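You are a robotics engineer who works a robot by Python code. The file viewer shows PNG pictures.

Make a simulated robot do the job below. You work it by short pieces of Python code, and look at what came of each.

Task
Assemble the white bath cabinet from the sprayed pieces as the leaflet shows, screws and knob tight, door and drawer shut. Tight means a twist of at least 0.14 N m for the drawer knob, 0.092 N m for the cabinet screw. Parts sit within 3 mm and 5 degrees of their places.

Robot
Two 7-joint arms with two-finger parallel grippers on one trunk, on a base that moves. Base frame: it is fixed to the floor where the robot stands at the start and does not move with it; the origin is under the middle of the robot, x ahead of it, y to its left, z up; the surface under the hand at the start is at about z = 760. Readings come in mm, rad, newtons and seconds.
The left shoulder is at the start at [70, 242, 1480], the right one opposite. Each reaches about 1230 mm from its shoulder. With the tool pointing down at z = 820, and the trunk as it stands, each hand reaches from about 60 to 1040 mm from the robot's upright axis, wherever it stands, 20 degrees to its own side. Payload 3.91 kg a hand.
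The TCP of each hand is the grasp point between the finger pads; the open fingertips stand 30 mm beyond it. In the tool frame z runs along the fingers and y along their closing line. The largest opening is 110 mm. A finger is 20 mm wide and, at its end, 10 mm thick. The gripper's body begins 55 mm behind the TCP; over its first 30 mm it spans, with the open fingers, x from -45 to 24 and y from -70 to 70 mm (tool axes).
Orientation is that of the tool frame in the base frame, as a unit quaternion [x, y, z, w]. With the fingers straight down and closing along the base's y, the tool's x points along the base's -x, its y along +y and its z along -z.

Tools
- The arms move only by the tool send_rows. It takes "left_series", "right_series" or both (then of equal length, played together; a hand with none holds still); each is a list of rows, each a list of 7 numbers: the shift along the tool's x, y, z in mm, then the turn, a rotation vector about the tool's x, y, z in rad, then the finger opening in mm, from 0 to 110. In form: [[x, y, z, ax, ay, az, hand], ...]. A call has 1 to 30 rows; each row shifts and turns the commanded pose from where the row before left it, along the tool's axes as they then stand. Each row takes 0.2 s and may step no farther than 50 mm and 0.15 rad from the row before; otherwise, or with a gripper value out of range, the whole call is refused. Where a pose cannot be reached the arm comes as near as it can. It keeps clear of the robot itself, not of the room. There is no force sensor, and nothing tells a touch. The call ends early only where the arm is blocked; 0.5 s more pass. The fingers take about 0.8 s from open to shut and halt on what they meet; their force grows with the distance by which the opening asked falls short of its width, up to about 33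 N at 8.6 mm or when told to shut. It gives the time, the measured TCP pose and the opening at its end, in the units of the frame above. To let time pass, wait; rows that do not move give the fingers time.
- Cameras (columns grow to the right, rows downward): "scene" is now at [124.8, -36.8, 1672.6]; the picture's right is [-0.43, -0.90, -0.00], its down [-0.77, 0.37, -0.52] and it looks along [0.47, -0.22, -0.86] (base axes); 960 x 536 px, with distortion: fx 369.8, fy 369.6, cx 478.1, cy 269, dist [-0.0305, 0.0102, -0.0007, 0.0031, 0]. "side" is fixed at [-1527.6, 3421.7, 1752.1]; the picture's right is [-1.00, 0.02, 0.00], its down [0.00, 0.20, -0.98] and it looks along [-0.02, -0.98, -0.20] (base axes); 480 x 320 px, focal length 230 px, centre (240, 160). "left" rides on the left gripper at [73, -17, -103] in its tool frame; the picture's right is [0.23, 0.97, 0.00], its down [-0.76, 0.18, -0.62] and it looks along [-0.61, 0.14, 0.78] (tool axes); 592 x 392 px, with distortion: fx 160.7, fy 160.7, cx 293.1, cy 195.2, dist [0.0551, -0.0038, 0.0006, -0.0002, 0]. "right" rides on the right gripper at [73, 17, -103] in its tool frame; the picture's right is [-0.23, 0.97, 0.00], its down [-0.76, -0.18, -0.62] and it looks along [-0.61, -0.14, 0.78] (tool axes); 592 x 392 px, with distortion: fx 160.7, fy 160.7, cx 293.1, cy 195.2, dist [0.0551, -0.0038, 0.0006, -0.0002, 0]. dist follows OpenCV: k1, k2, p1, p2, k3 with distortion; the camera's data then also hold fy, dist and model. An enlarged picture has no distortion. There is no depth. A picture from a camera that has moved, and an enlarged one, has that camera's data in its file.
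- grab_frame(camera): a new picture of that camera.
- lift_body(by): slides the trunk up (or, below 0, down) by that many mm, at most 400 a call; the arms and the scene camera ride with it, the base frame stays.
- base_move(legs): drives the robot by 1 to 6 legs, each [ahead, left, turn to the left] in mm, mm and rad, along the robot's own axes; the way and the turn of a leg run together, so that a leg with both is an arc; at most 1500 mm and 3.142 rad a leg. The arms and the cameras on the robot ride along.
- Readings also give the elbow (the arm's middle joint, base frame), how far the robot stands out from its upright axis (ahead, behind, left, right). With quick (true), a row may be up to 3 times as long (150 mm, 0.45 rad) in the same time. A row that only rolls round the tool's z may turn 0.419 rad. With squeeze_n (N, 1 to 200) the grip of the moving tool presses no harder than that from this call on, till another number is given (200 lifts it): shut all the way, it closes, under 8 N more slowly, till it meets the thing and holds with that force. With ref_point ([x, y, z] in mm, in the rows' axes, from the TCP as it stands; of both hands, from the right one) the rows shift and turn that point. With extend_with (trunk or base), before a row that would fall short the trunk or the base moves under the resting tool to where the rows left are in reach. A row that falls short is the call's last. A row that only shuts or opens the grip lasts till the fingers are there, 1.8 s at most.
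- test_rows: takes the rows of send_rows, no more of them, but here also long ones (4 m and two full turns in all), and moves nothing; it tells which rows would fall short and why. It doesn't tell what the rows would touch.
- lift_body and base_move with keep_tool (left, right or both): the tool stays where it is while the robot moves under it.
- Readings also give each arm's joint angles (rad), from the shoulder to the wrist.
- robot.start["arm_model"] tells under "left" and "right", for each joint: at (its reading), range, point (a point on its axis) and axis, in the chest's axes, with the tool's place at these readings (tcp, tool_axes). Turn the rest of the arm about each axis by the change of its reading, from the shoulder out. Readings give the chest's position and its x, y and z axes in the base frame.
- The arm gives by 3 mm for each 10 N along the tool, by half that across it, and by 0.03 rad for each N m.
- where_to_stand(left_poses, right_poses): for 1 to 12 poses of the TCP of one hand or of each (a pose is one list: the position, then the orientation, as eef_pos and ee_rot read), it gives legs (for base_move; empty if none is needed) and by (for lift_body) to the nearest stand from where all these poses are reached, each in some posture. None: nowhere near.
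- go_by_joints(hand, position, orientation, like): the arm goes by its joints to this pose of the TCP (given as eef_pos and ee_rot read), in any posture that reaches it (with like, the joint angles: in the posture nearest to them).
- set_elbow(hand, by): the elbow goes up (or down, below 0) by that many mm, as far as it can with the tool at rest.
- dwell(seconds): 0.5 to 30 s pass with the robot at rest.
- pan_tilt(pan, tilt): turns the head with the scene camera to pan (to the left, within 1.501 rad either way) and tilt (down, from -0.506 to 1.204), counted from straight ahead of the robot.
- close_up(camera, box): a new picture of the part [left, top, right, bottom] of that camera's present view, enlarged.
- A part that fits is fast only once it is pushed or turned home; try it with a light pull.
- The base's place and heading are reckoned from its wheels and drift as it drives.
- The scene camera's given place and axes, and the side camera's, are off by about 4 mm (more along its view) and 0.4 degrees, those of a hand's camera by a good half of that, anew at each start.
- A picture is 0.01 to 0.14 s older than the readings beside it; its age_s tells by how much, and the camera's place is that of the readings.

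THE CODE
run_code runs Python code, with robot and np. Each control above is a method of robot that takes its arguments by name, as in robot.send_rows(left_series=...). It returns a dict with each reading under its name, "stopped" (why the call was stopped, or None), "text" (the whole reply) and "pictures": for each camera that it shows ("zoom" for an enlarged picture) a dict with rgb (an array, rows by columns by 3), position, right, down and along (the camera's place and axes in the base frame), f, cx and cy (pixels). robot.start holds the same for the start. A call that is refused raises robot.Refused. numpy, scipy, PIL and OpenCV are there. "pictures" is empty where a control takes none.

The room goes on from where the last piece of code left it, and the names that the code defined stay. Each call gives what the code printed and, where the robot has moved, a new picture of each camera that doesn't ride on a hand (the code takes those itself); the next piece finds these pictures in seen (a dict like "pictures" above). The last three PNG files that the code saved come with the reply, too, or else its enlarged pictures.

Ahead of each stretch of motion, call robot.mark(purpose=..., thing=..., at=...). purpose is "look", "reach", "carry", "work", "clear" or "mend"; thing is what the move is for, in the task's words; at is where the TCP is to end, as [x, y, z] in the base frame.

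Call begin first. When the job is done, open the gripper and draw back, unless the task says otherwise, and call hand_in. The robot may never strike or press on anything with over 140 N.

Request:
begin()

```text
The code runs in /workdir/runs/start0.
t: 0.0
left_eef_pos: [867.3, -76.0, 1130.1]
left_ee_rot: [0.0, 1.0, 0.001, 0.0]
left_width: 109.8
left_joint angles: [1.15, 0.227, -1.208, 1.339, 1.105, -1.707, 1.004]
left_elbow: [564.3, 329.7, 1272.5]
right_eef_pos: [457.8, -658.6, 1082.1]
right_ee_rot: [0.0, 1.0, 0.0, 0.0]
right_width: 109.8
right_joint angles: [-0.436, 0.883, 0.517, 2.075, 1.005, -1.827, 0.101]
right_elbow: [-40.3, -673.6, 1168.3]
trunk travel left (down, up): [-925.0, 15.0]
robot x, y, heading: [-3.3, -0.9, -0.003]
stands out: [927.0, 270.0, 419.0, 766.0]
chest position: [10.9, -5.8, 1479.8]
chest axes: [[1.0, 0.0, -0.0075], [0.0, 1.0, 0.0042], [0.0075, -0.0042, 1.0]]
head pan, tilt: [-0.445, 1.019]
at 0 s; pictures: scene, side
```

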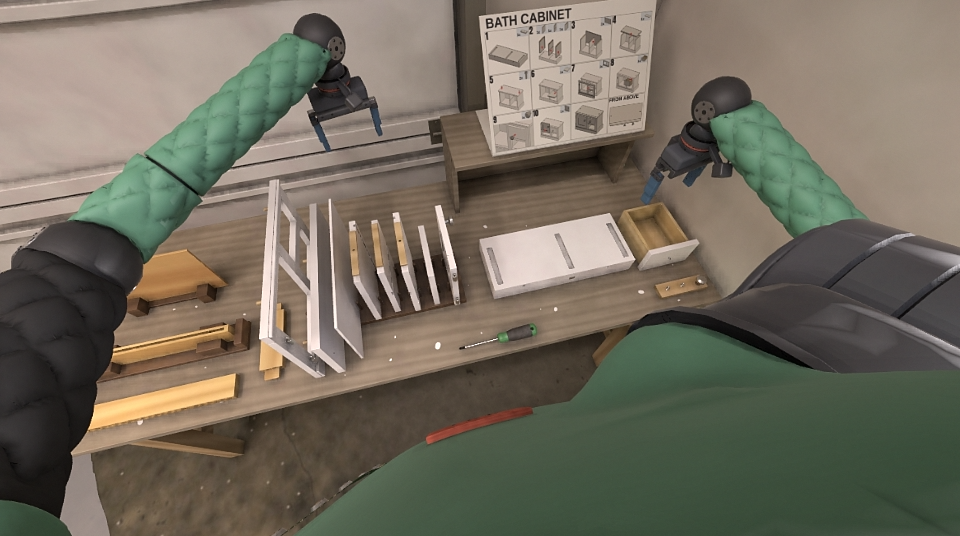

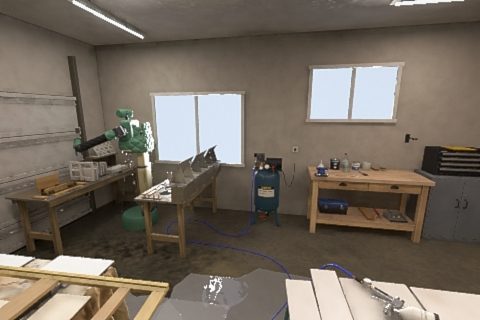

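```python
from PIL import Image
import os, json
print(os.getcwd())
print(robot.start.keys())
print(robot.start['arm_model'])
def save(p,name):
    Image.fromarray(p['rgb']).save(name)
r=robot.close_up(camera='scene',box=[470,0,670,160]); print(r['text']); p=r['pictures']['zoom']; print(p['rgb'].shape, {k:v for k,v in p.items() if k!='rgb'})
save(p,'a.png')
```

```text
/workdir/runs/start0
dict_keys(['stopped', 'text', 't', 'left_eef_pos', 'left_ee_rot', 'left_width', 'left_joint angles', 'left_elbow', 'right_eef_pos', 'right_ee_rot', 'right_width', 'right_joint angles', 'right_elbow', 'trunk travel left (down, up)', 'robot x, y, heading', 'stands out', 'chest position', 'chest axes', 'head pan, tilt', 'pictures', 'arm_model'])
{'left': {'at': [1.15087, 0.22672, -1.20829, 1.33937, 1.10497, -1.70606, 1.00426], 'range': [[-1.15192, 2.96706], [-0.40143, 2.56563], [-2.56563, 2.56563], [0.03491, 2.51327], [-2.86234, 2.86234], [-2.00713, 2.00713], [-3.00197, 3.00197]], 'point': [[59.0, 162.1, 0.5], [59.0, 248.7, 0.2], [203.8, 284.9, -63.4], [554.2, 335.5, -202.5], [668.3, 218.0, -195.1], [848.4, -65.3, -144.8], [849.1, -65.7, -199.8]], 'axis': [[0.0, -1.0, 0.0042], [0.4009, 0.0038, 0.9161], [-0.8927, -0.2231, 0.3915], [-0.3018, -0.3492, -0.8871], [-0.5305, 0.8347, -0.1481], [-0.8433, -0.5374, -0.0079], [-0.0138, 0.007, 0.9999]], 'slides': [False, False, False, False, False, False, False], 'tcp': [851.0, -66.6, -334.8], 'tool_axes': [[-0.9999, -0.0008, -0.0138], [-0.0007, 1.0, -0.007], [0.0138, -0.007, -0.9999]]}, 'right': {'at': [-0.43563, 0.88366, 0.51662, 2.0745, 1.00531, -1.82753, 0.10158], 'range': [[-1.15192, 2.96706], [-0.40143, 2.56563], [-2.56563, 2.56563], [0.03491, 2.51327], [-2.86234, 2.86234], [-2.00713, 2.00713], [-3.00197, 3.00197]], 'point': [[59.0, -149.7, 1.8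], [59.0, -236.3, 2.2], [16.2, -362.1, -90.9], [-48.2, -667.3, -308.6], [113.4, -682.2, -285.0], [438.8, -648.3, -194.7], [439.6, -648.7, -249.7]], 'axis': [[0.0, -1.0, 0.0042], [-0.9097, 0.0018, 0.4152], [-0.2634, -0.7754, -0.5739], [-0.1703, -0.5482, 0.8188], [0.9588, 0.0998, 0.2661], [0.1009, -0.9949, 0.0093], [0.0136, -0.008, -0.9999]], 'slides': [False, False, False, False, False, False, False], 'tcp': [441.4, -649.8, -384.6], 'tool_axes': [[-0.9999, 0.0004, -0.0136], [0.0005, 1.0, -0.008], [0.0136, -0.008, -0.9999]]}}
3.29 times; it has an f, cx and cy of its own
(538, 960, 3) {'position': array([ 124.8,  -36.8, 1672.6]), 'right': array([-4.310e-01, -9.023e-01, -6.000e-04]), 'down': array([-0.7726,  0.3693, -0.5164]), 'along': array([ 0.4662, -0.2222, -0.8563]), 'f': 1216.2, 'cx': 175.9, 'cy': 897.0, 'age_s': 0.05}
at 0 s; pictures: a.png
```

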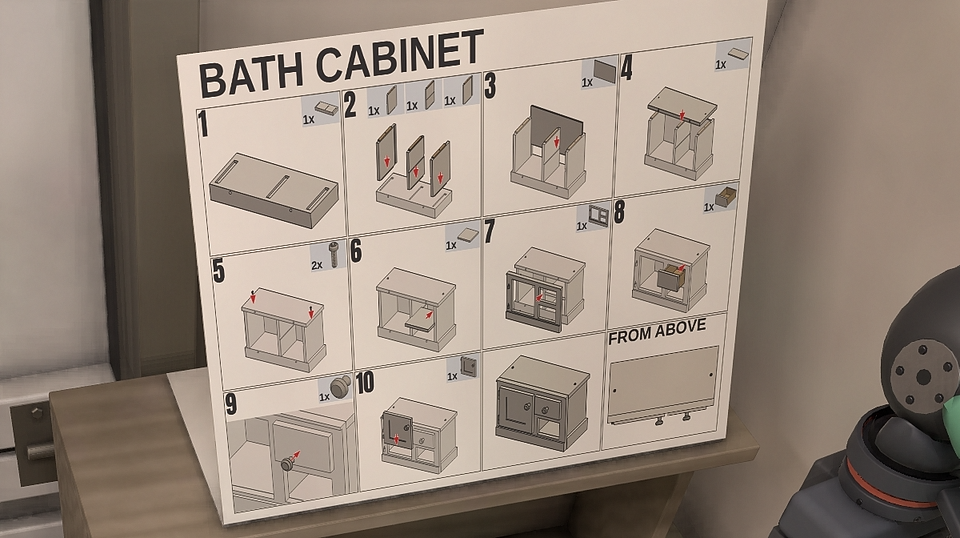

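```python
def zoom(cam,box,name=None):
    r=robot.close_up(camera=cam,box=box); p=r['pictures']['zoom']
    if name: save(p,name)
    return p
zoom('scene',[480,18,570,75],'a.png');zoom('scene',[565,5,660,68],'b.png');zoom('scene',[485,60,575,118],'c.png')
```

```text
at 0 s; pictures: a.png, b.png, c.png
```

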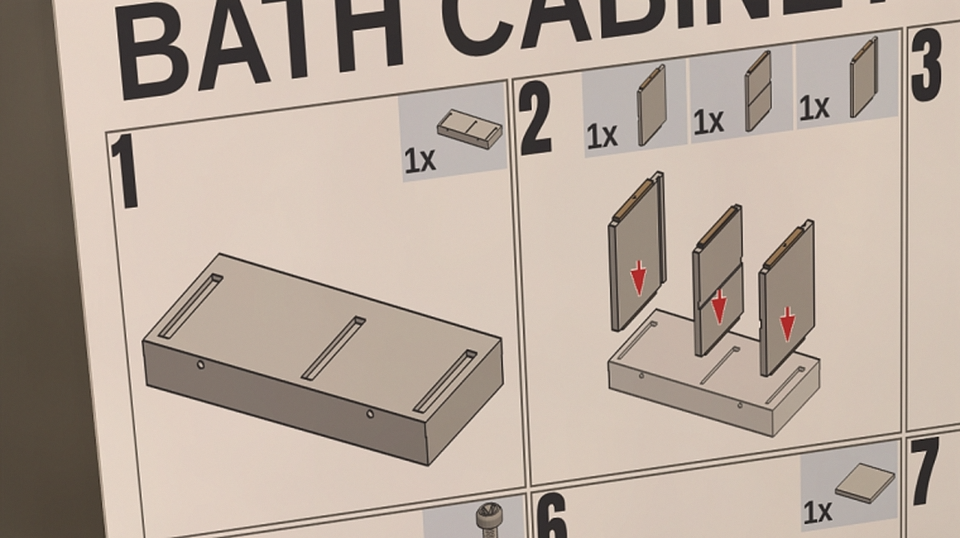

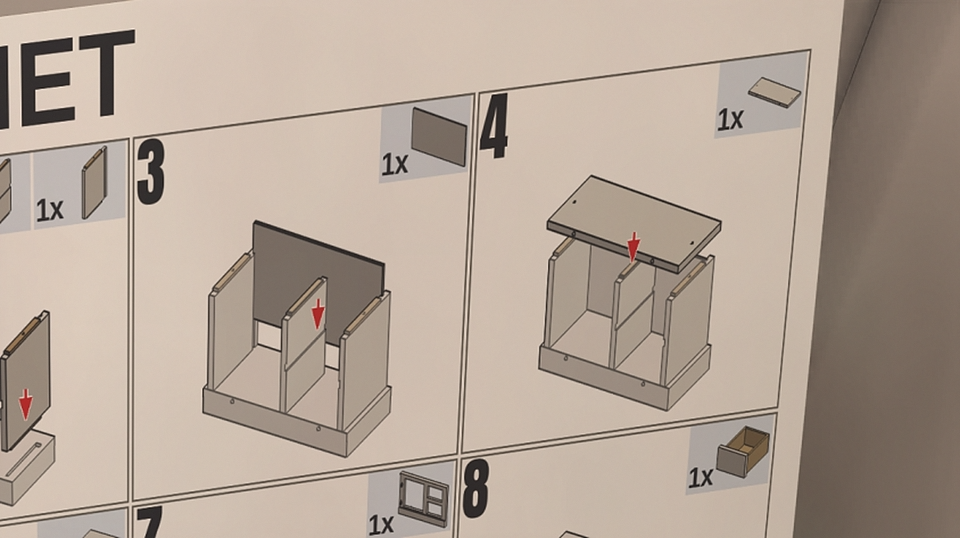

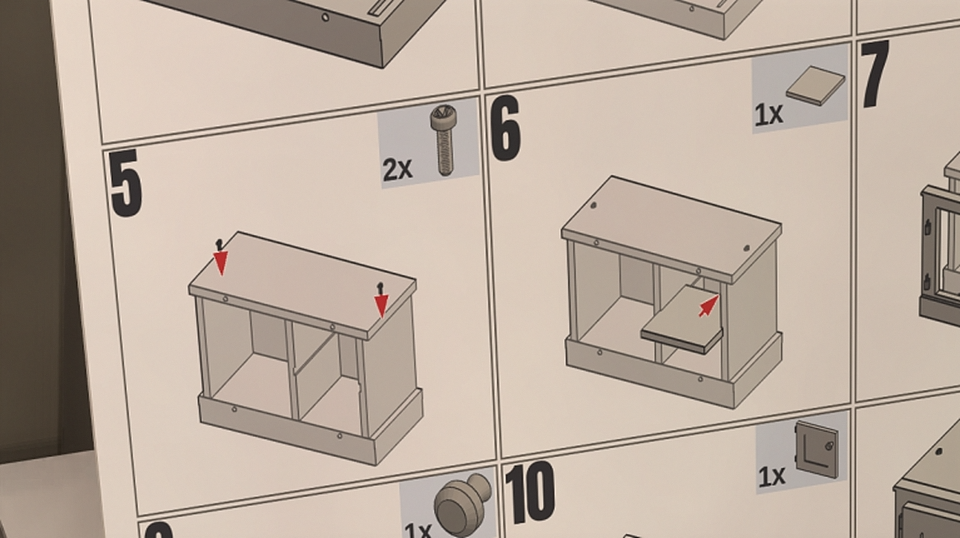

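```python
zoom('scene',[565,52,655,110],'a.png');zoom('scene',[488,103,575,158],'b.png');zoom('scene',[565,92,655,146],'c.png')
```

```text
at 0 s; pictures: a.png, b.png, c.png
```

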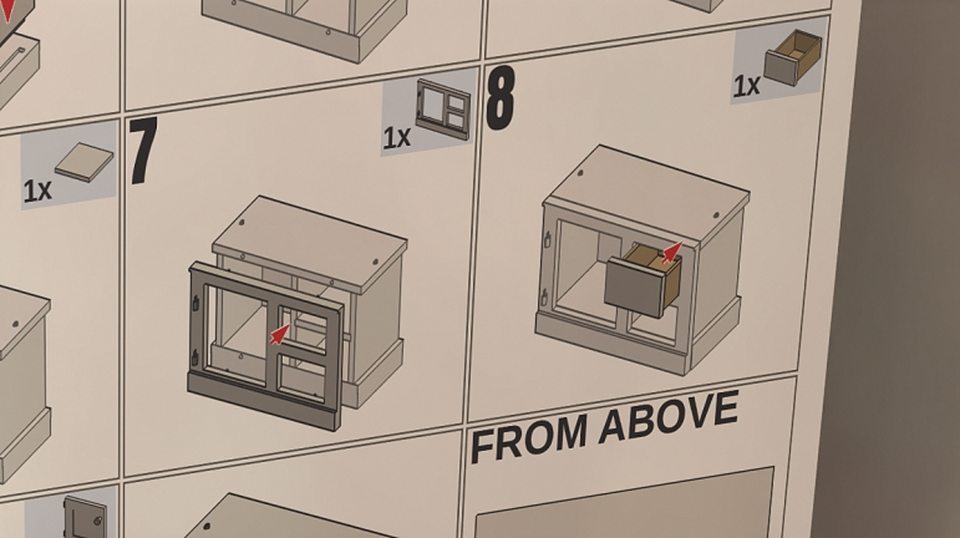

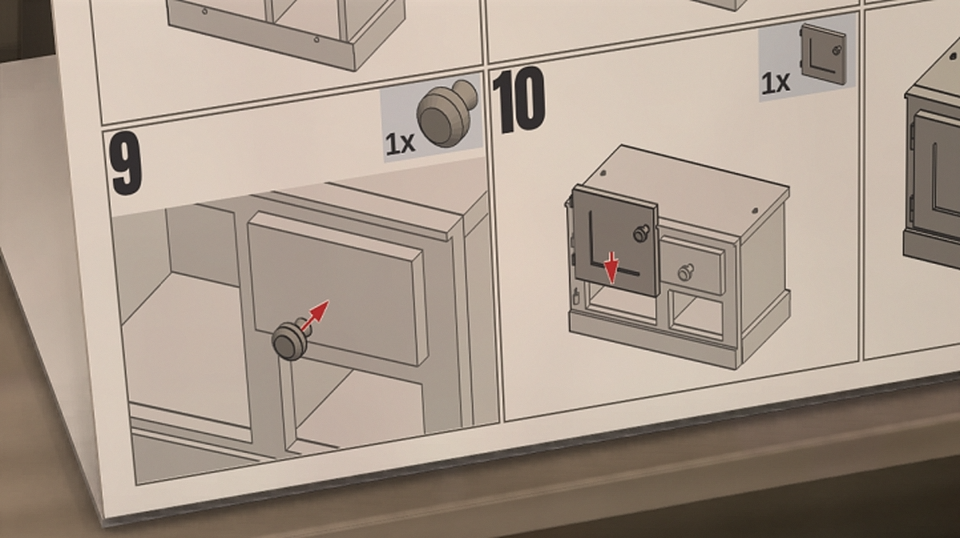

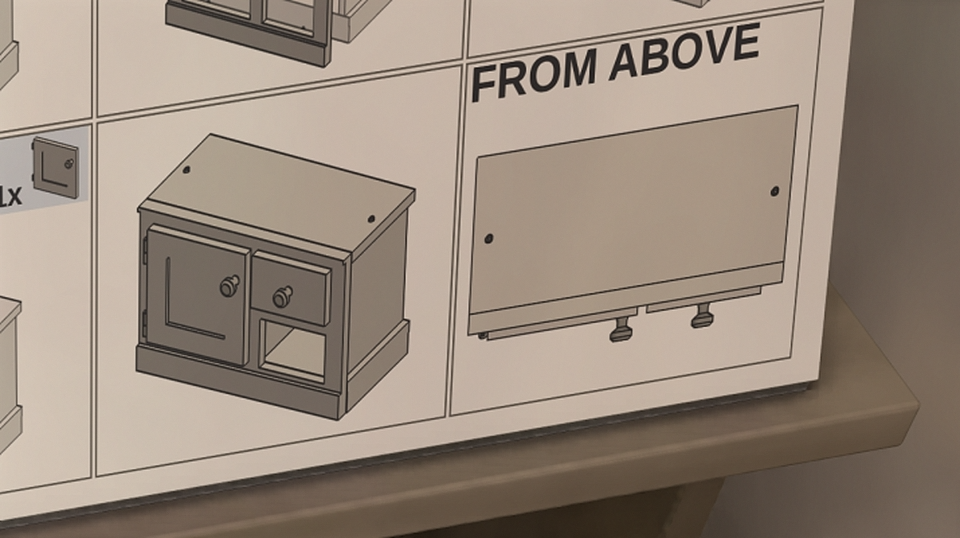

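```python
zoom('scene',[240,170,480,385],'a.png');zoom('scene',[450,190,730,360],'b.png');zoom('scene',[610,190,730,310],'c.png')
```

```text
at 0 s; pictures: a.png, b.png, c.png
```

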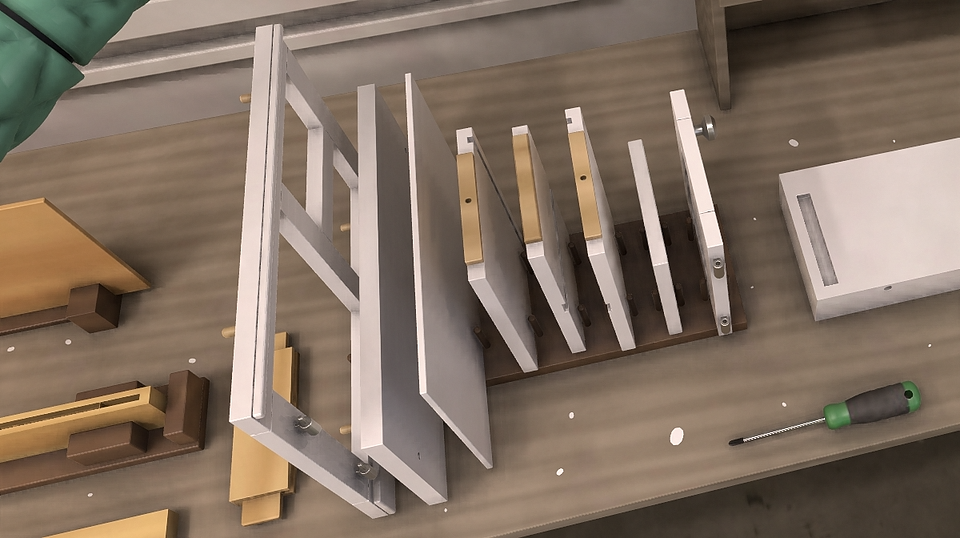

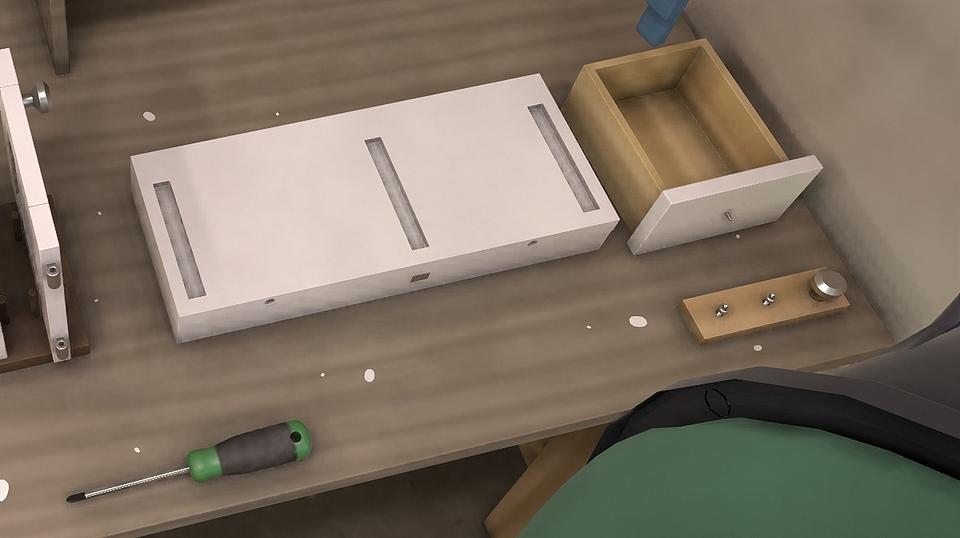

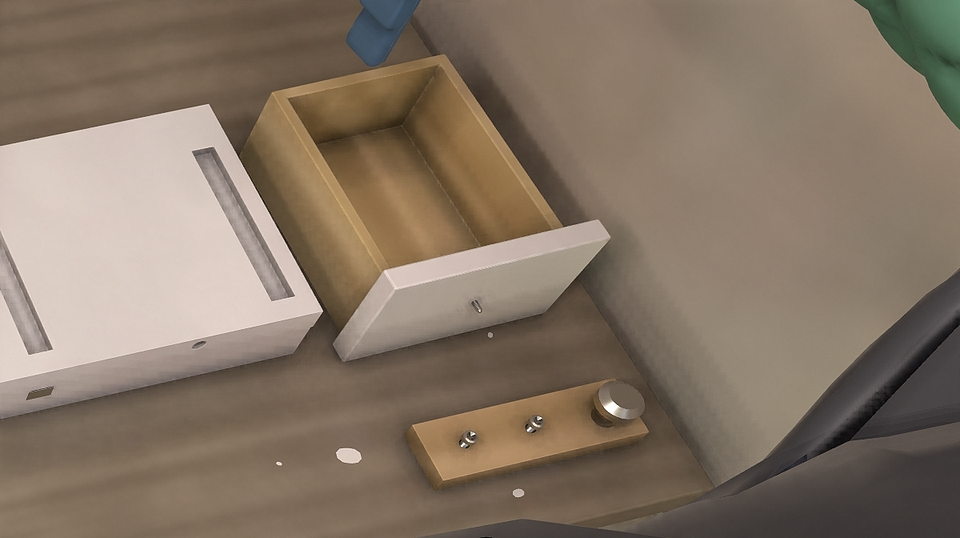

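```python
def grab(cam,name=None):
    r=robot.grab_frame(camera=cam); p=r['pictures'][cam]
    if name: save(p,name)
    return p
L0=grab('left','a.png');R0=grab('right','b.png');S0=grab('scene')
for p in (L0,R0,S0): print({k:v for k,v in p.items() if k!='rgb'})
zoom('side',[0,100,200,260],'c.png')
```

```text
{'position': array([ 794. ,  -93.4, 1234. ]), 'right': array([-0.2273,  0.9739,  0.0029]), 'down': array([0.7622, 0.176 , 0.623 ]), 'along': array([ 0.6062,  0.1439, -0.7822]), 'f': 160.7, 'cx': 293.1, 'cy': 195.2, 'fy': 160.7, 'dist': array([ 0.0551, -0.0038,  0.0006, -0.0002,  0.    ]), 'model': 'radial', 'age_s': 0.016}
{'position': array([ 384.8, -641.5, 1185.1]), 'right': array([ 0.226 ,  0.9742, -0.001 ]), 'down': array([ 0.7631, -0.1763,  0.6218]), 'along': array([ 0.6055, -0.1414, -0.7831]), 'f': 160.7, 'cx': 293.1, 'cy': 195.2, 'fy': 160.7, 'dist': array([ 0.0551, -0.0038,  0.0006, -0.0002,  0.    ]), 'model': 'radial', 'age_s': 0.033}
{'position': array([ 124.8,  -36.8, 1672.6]), 'right': array([-4.310e-01, -9.023e-01, -6.000e-04]), 'down': array([-0.7726,  0.3693, -0.5164]), 'along': array([ 0.4662, -0.2222, -0.8563]), 'f': 369.8, 'cx': 478.1, 'cy': 269.0, 'fy': 369.6, 'dist': array([-0.0305,  0.0102, -0.0007,  0.0031,  0.    ]), 'model': 'radial', 'age_s': 0.05}
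at 0 s; pictures: a.png, b.png, c.png
```

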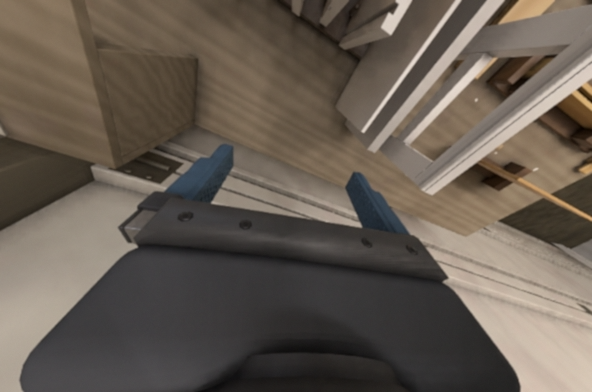

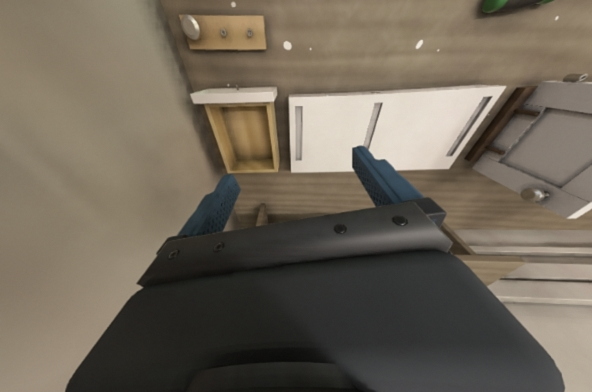

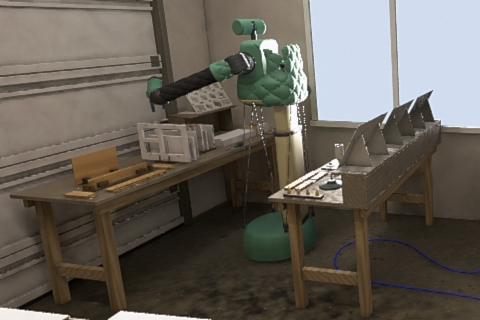

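```python
import cv2
from scipy.spatial.transform import Rotation as Rot
from scipy.optimize import least_squares
np.set_printoptions(precision=2,suppress=True,linewidth=160)
def camR(p):
    M=np.array([p['right'],p['down'],p['along']],float).T
    u,s,vt=np.linalg.svd(M); return u@vt
def ray(p,uv):
    f=p['f'];fy=p.get('fy',f)
    if p.get('dist') is not None:
        K=np.array([[f,0,p['cx']],[0,fy,p['cy']],[0,0,1]])
        xy=cv2.undistortPointsIter(np.array([[uv]],float),K,np.array(p['dist'],float),None,None,(3,100,1e-9))[0,0]
    else: xy=[(uv[0]-p['cx'])/f,(uv[1]-p['cy'])/fy]
    d=camR(p)@np.array([xy[0],xy[1],1.]); return np.array(p['position'],float),d/np.linalg.norm(d)
def onplane(p,uv,val,ax=2):
    o,d=ray(p,uv); return o+d*(val-o[ax])/d[ax]
def onpl(p,uv,P0,n):
    o,d=ray(p,uv); return o+d*((np.array(P0)-o)@n)/(d@n)
def proj(p,X):
    X=np.atleast_2d(np.array(X,float)); c=(X-p['position'])@camR(p)
    x=c[:,0]/c[:,2];y=c[:,1]/c[:,2]
    if p.get('dist') is not None:
        k1,k2,p1,p2,k3=p['dist'];r2=x*x+y*y;k=1+k1*r2+k2*r2**2+k3*r2**3
        x,y=x*k+2*p1*x*y+p2*(r2+2*x*x),y*k+p1*(r2+2*y*y)+2*p2*x*y
    o=np.c_[p['f']*x+p['cx'],p.get('fy',p['f'])*y+p['cy']]
    return o[0] if len(o)==1 else o
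def tri(*obs):
    A=np.zeros((3,3));b=np.zeros(3);rs=[]
    for p,uv in obs:
        o,d=ray(p,uv);M=np.eye(3)-np.outer(d,d);A+=M;b+=M@o;rs.append((o,M))
    X=np.linalg.solve(A,b); return X,[round(float(np.linalg.norm(M@(X-o))),1) for o,M in rs]
Z={}
Z['s1']=zoom('scene',[330,195,490,285],'a.png');Z['s2']=zoom('scene',[330,250,490,340],'b.png');Z['s3']=zoom('scene',[240,295,400,385],'c.png')
```

```text
at 0 s; pictures: a.png, b.png, c.png
```

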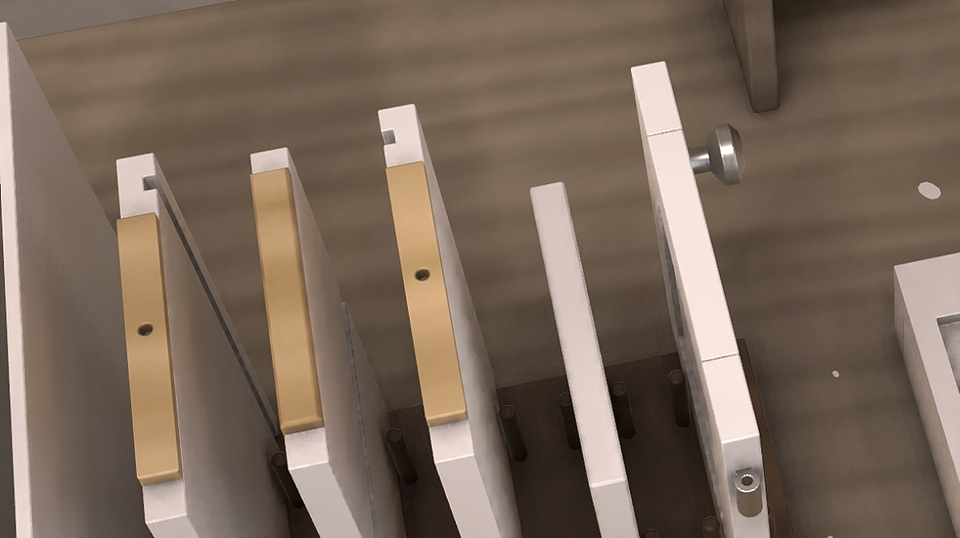

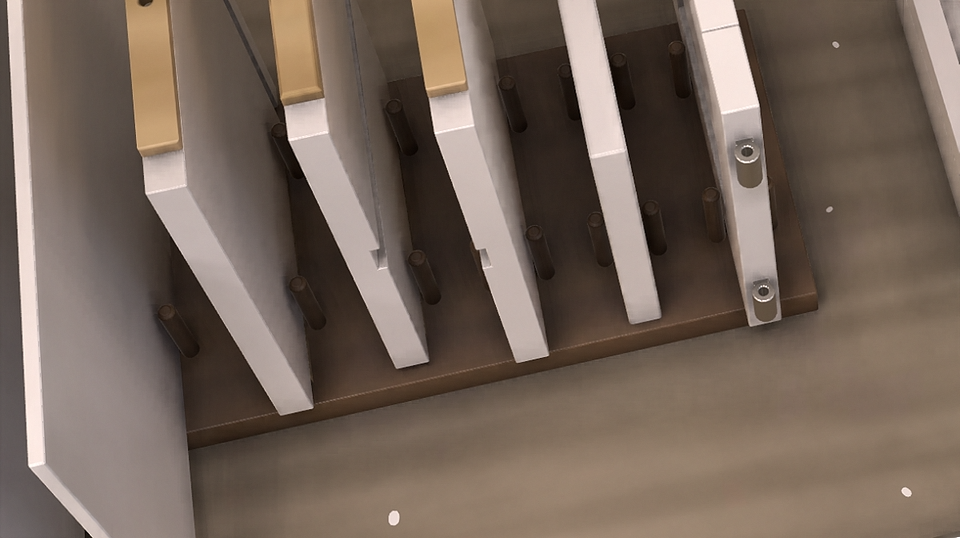

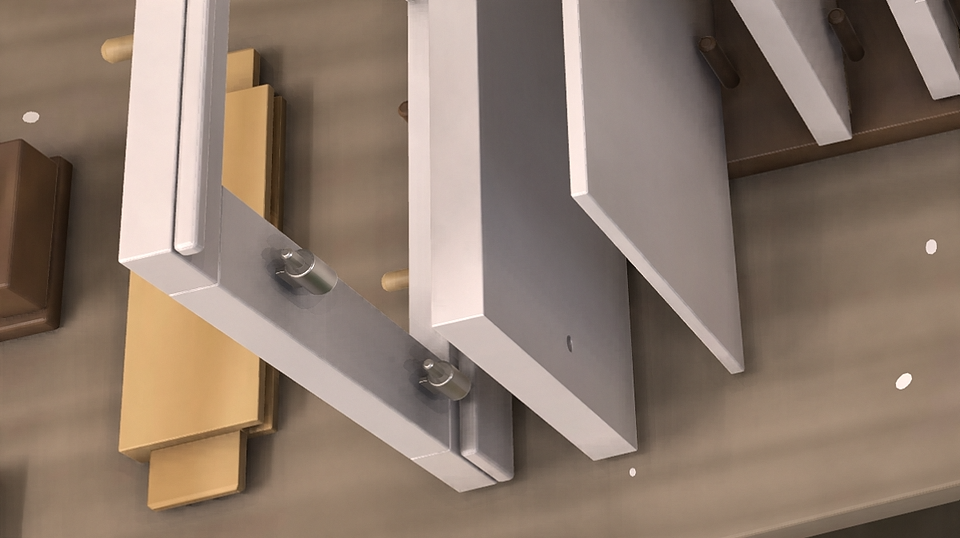

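```python
Z['r1']=zoom('right',[270,70,530,200],'a.png');Z['r2']=zoom('right',[440,40,592,230],'b.png');Z['l1']=zoom('left',[270,0,592,210],'c.png')
for k in ('r1','r2','l1'): print(Z[k]['rgb'].shape,Z[k]['f'])
```

```text
(393, 592, 3) 394.9
(393, 592, 3) 354.6
(393, 592, 3) 318.2
at 0 s; pictures: a.png, b.png, c.png
```

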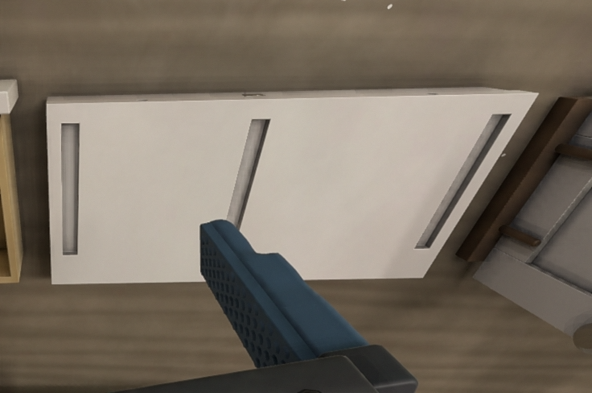

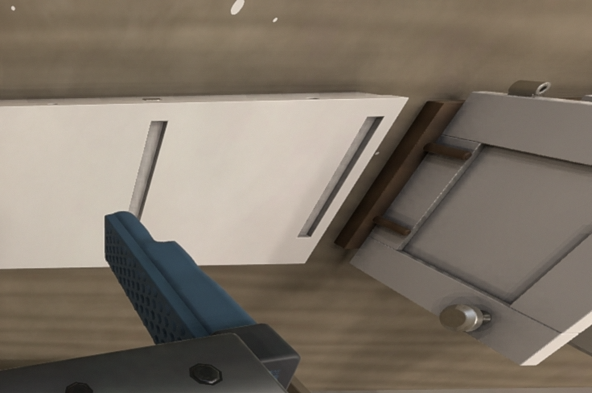

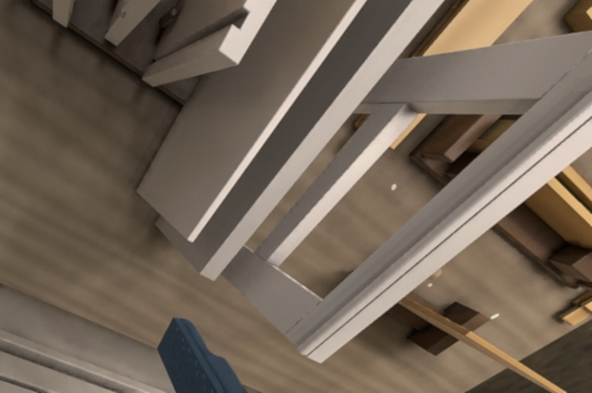

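```python
Z['b1']=zoom('scene',[470,215,630,305],'a.png');Z['b2']=zoom('scene',[545,200,705,290],'b.png');Z['b3']=zoom('scene',[430,290,590,380],'c.png')
```

```text
at 0 s; pictures: a.png, b.png, c.png
```

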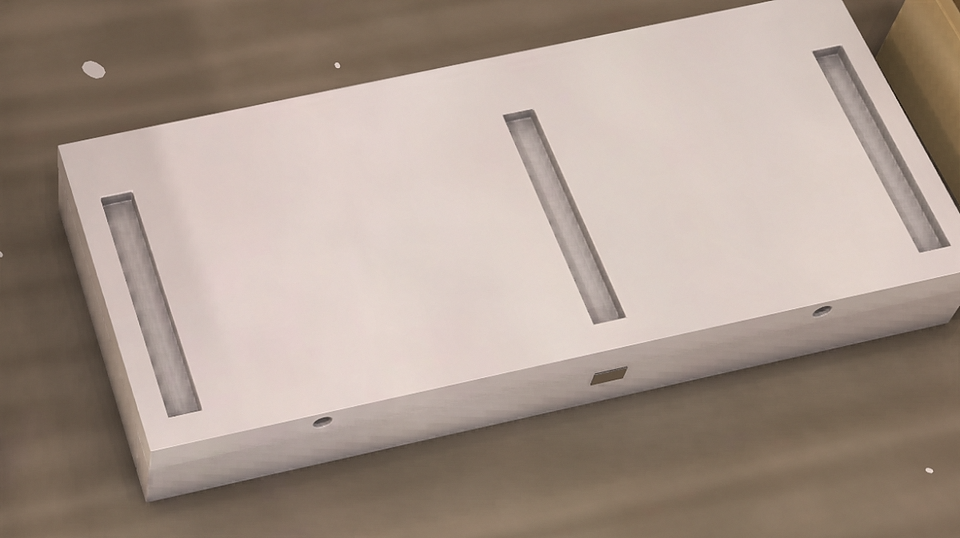

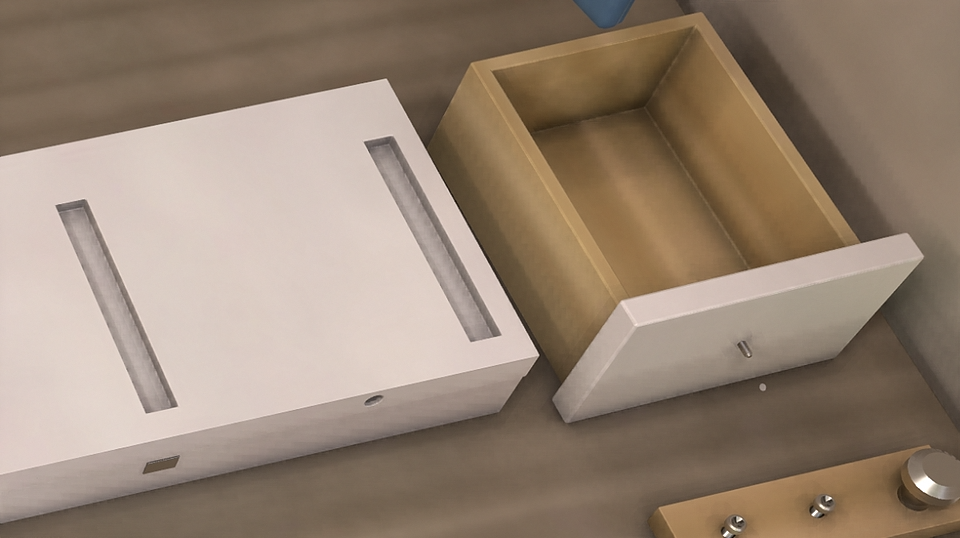

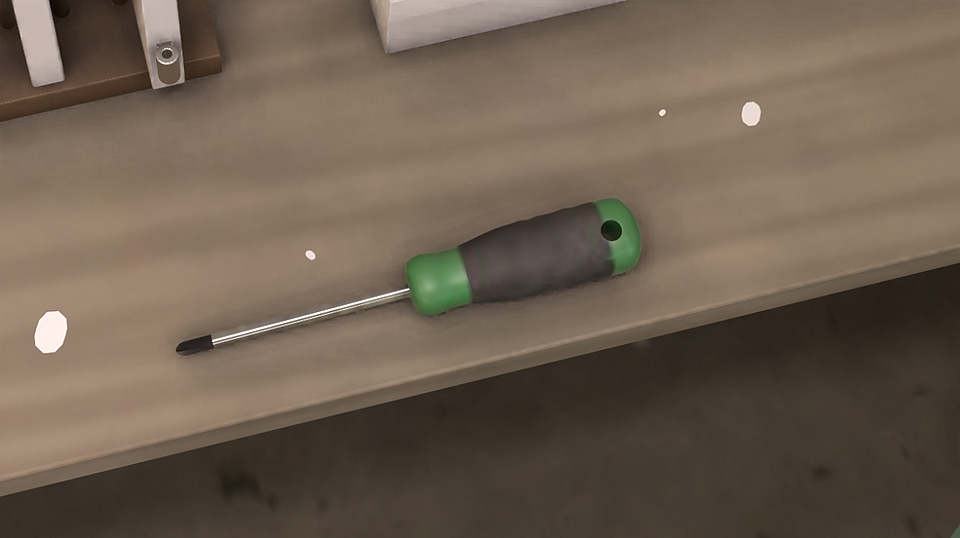

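```python
b1,b2,r1=Z['b1'],Z['b2'],Z['r1']
pts={'BL':((b1,(58,145.5)),(r1,(424,277))),'FL':((b1,(151,451)),(r1,(539,93))),'BR':((b2,(386.5,79)),(r1,(52,284))),'FR':((b2,(539,356)),(r1,(47,104))),
'sL_bl':((b1,(101,197)),(r1,(429,248))),'sL_fr':((b1,(202,410)),(r1,(492,114))),'sR_fr':((b2,(501,335)),(r1,(62,124))),'sR_bl':((b2,(364,141)),(r1,(77,254))),'sM_fl':((b2,(146,413)),(r1,(270,119)))}
for k,v in pts.items(): print(k,tri(*v),onplane(*v[0],800))
print('bottom',onplane(b1,(146,501),760),onplane(b2,(499,412),760))
for nm,uv in dict(tip=(176,350),sh=(410,293),end=(640,232)).items(): print(nm,onplane(Z['b3'],uv,775))
print('edge',onplane(Z['b3'],(0,483),760),onplane(Z['b3'],(960,245),760))
```

```text
BL (array([ 680.19, -305.53,  811.55]), [1.2, 1.2]) [ 689.07 -309.46  800.  ]
FL (array([ 514.52, -271.51,  810.83]), [0.5, 0.5]) [ 519.98 -274.48  800.  ]
BR (array([ 596.06, -695.73,  816.57]), [1.4, 1.4]) [ 606.86 -709.08  800.  ]
FR (array([ 430.92, -660.45,  818.23]), [0.2, 0.2]) [ 437.61 -673.71  800.  ]
sL_bl (array([ 644.84, -311.21,  810.84]), [1.2, 1.2]) [ 652.86 -314.95  800.  ]
sL_fr (array([ 523.11, -301.49,  810.45]), [0.7, 0.7]) [ 528.69 -304.73  800.  ]
sR_fr (array([ 447.74, -651.78,  818.28]), [0.3, 0.3]) [ 454.93 -664.89  800.  ]
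sR_bl (array([ 568.32, -662.67,  816.17]), [1.8, 1.8]) [ 578.82 -675.02  800.  ]
sM_fl (array([ 484.52, -482.39,  813.42]), [0.7, 0.7]) [ 490.96 -489.36  800.  ]
bottom [ 515.86 -271.52  760.  ] [ 434.28 -665.09  760.  ]
tip [ 422.97 -124.85  775.  ]
sh [ 402.81 -225.53  775.  ]
end [ 384.43 -328.42  775.  ]
edge [407.29 -37.02 760.  ] [ 322.7  -457.41  760.  ]
at 0 s; pictures: none, as the robot has not moved
```

```python
Z['s4']=zoom('scene',[230,170,390,260],'a.png');Z['s5']=zoom('scene',[230,235,390,325],'b.png');Z['s6']=zoom('side',[30,140,130,207],'c.png')
```

```text
at 0 s; pictures: a.png, b.png, c.png
```

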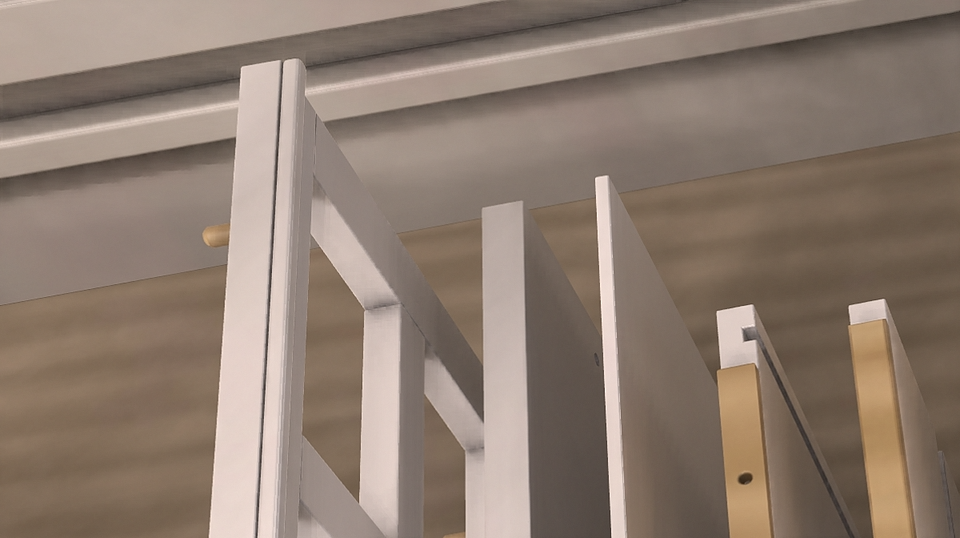

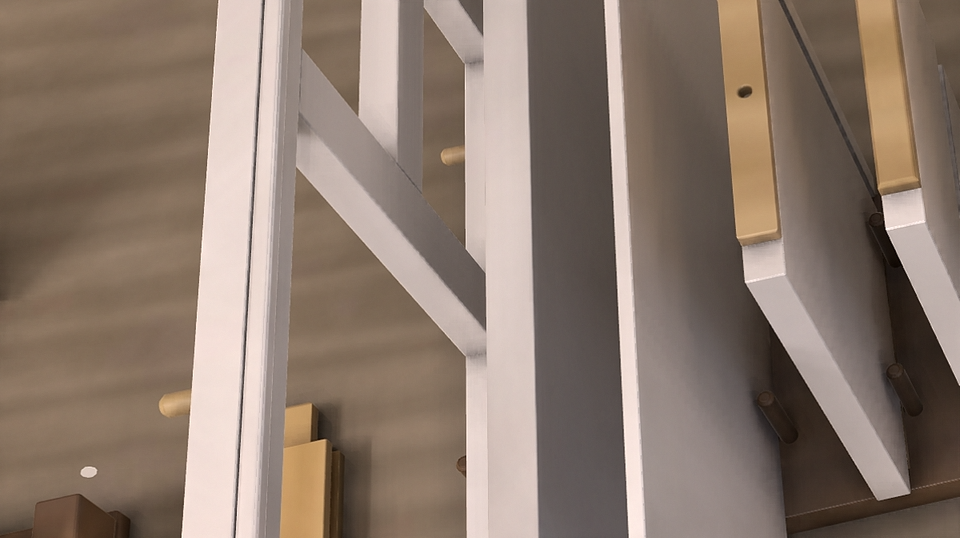

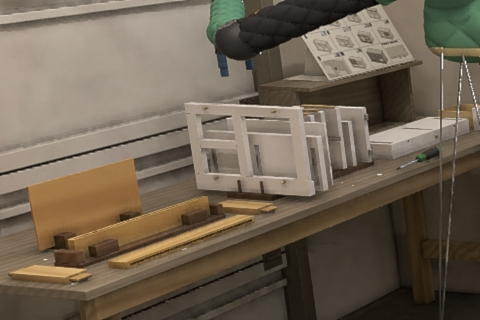

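```python
Z['f1']=zoom('scene',[270,75,430,165],'a.png');Z['f2']=zoom('scene',[600,125,760,215],'b.png');Z['f3']=zoom('right',[170,120,450,260],'c.png')
```

```text
at 0 s; pictures: a.png, b.png, c.png
```

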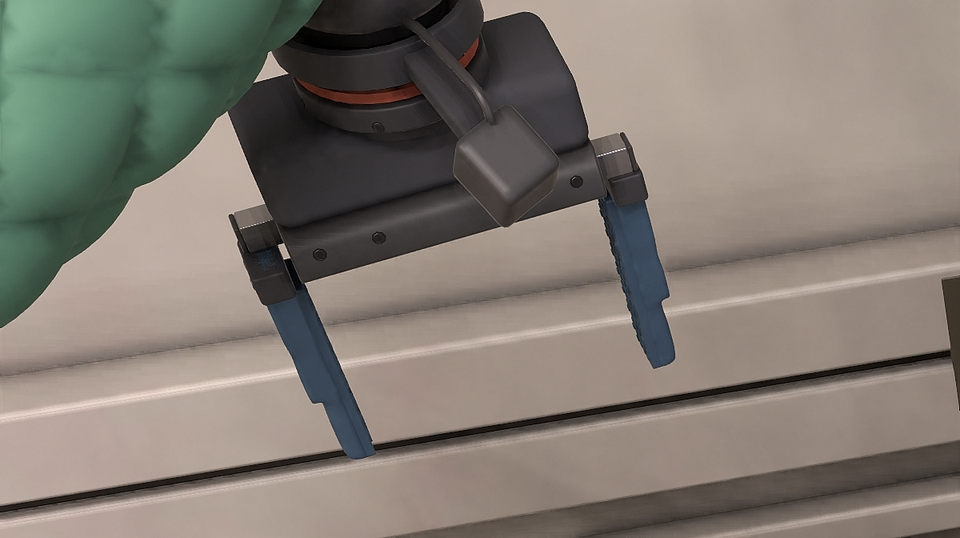

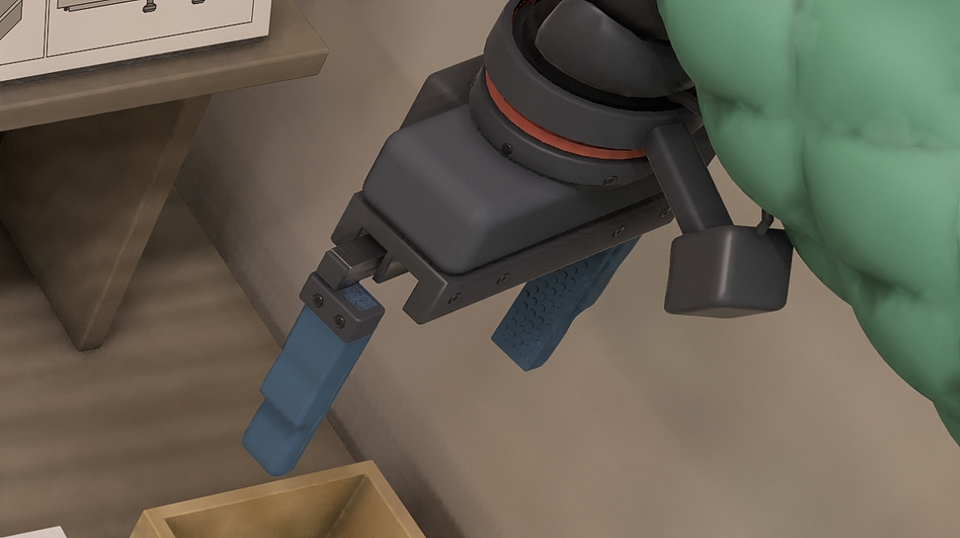

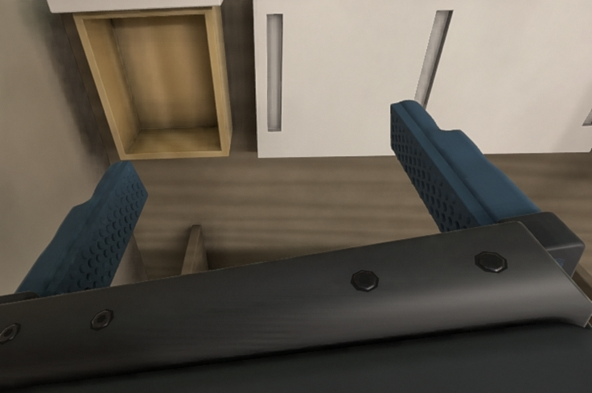

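```python
ST=dict(robot.start)
def pose(h,st=None):
    st=st or ST
    return np.array(st[h+'_eef_pos'],float),Rot.from_quat(st[h+'_ee_rot']).as_matrix()
def boxedges(lo,hi):
    import itertools
    c=np.array(list(itertools.product(*zip(lo,hi))),float)
    return [(c[i],c[j]) for i in range(8) for j in range(i+1,8) if bin(i^j).count('1')==1]
def xf(edges,P,R): return [(R@a+P,R@b+P) for a,b in edges]
def draw(p,edges,name,col=(255,0,0),scale=1,pts=(),crop=None):
    im=p['rgb'].copy()
    if crop is None: crop=(0,0,im.shape[1],im.shape[0])
    im=im[crop[1]:crop[3],crop[0]:crop[2]]
    if scale!=1: im=cv2.resize(im,None,fx=scale,fy=scale,interpolation=cv2.INTER_CUBIC)
    im=np.ascontiguousarray(im)
    f=lambda u:((u-np.array(crop[:2]))+0.5)*scale-0.5
    for a,b in edges:
        X=a+np.linspace(0,1,12)[:,None]*(b-a)
        ok=((X-p['position'])@camR(p))[:,2]>20
        if ok.sum()<2: continue
        u=f(proj(p,X[ok]))
        if np.abs(u).max()>20000: continue
        cv2.polylines(im,[(u*16).astype(np.int32)],False,col,1,cv2.LINE_AA,4)
    for X in pts:
        u=f(proj(p,X)); cv2.circle(im,tuple((u*16).astype(int)),3*16,(0,255,0),1,cv2.LINE_AA,4)
    Image.fromarray(im).save(name)
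def fingers(w): return boxedges([-10,w/2,-55],[10,w/2+10,30])+boxedges([-10,-w/2-10,-55],[10,-w/2,30])
Z['f4']=zoom('right',[190,130,290,240]);Z['f5']=zoom('right',[330,130,430,220])
draw(Z['f1'],xf(fingers(110),*pose('left')),'a.png');draw(Z['f2'],xf(fingers(110),*pose('right')),'b.png');draw(Z['f3'],xf(fingers(110),*pose('right')),'c.png',scale=2)
print(robot.start['text'])
r=robot.grab_frame(camera='left'); print(r.keys())
```

```text
t: 0.0
left_eef_pos: [867.3, -76.0, 1130.1]
left_ee_rot: [0.0, 1.0, 0.001, 0.0]
left_width: 109.8
left_joint angles: [1.15, 0.227, -1.208, 1.339, 1.105, -1.707, 1.004]
left_elbow: [564.3, 329.7, 1272.5]
right_eef_pos: [457.8, -658.6, 1082.1]
right_ee_rot: [0.0, 1.0, 0.0, 0.0]
right_width: 109.8
right_joint angles: [-0.436, 0.883, 0.517, 2.075, 1.005, -1.827, 0.101]
right_elbow: [-40.3, -673.6, 1168.3]
trunk travel left (down, up): [-925.0, 15.0]
robot x, y, heading: [-3.3, -0.9, -0.003]
stands out: [927.0, 270.0, 419.0, 766.0]
chest position: [10.9, -5.8, 1479.8]
chest axes: [[1.0, 0.0, -0.0075], [0.0, 1.0, 0.0042], [0.0075, -0.0042, 1.0]]
head pan, tilt: [-0.445, 1.019]
dict_keys(['stopped', 'text', 'taken', 'pictures'])
at 0 s; pictures: a.png, b.png, c.png
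```

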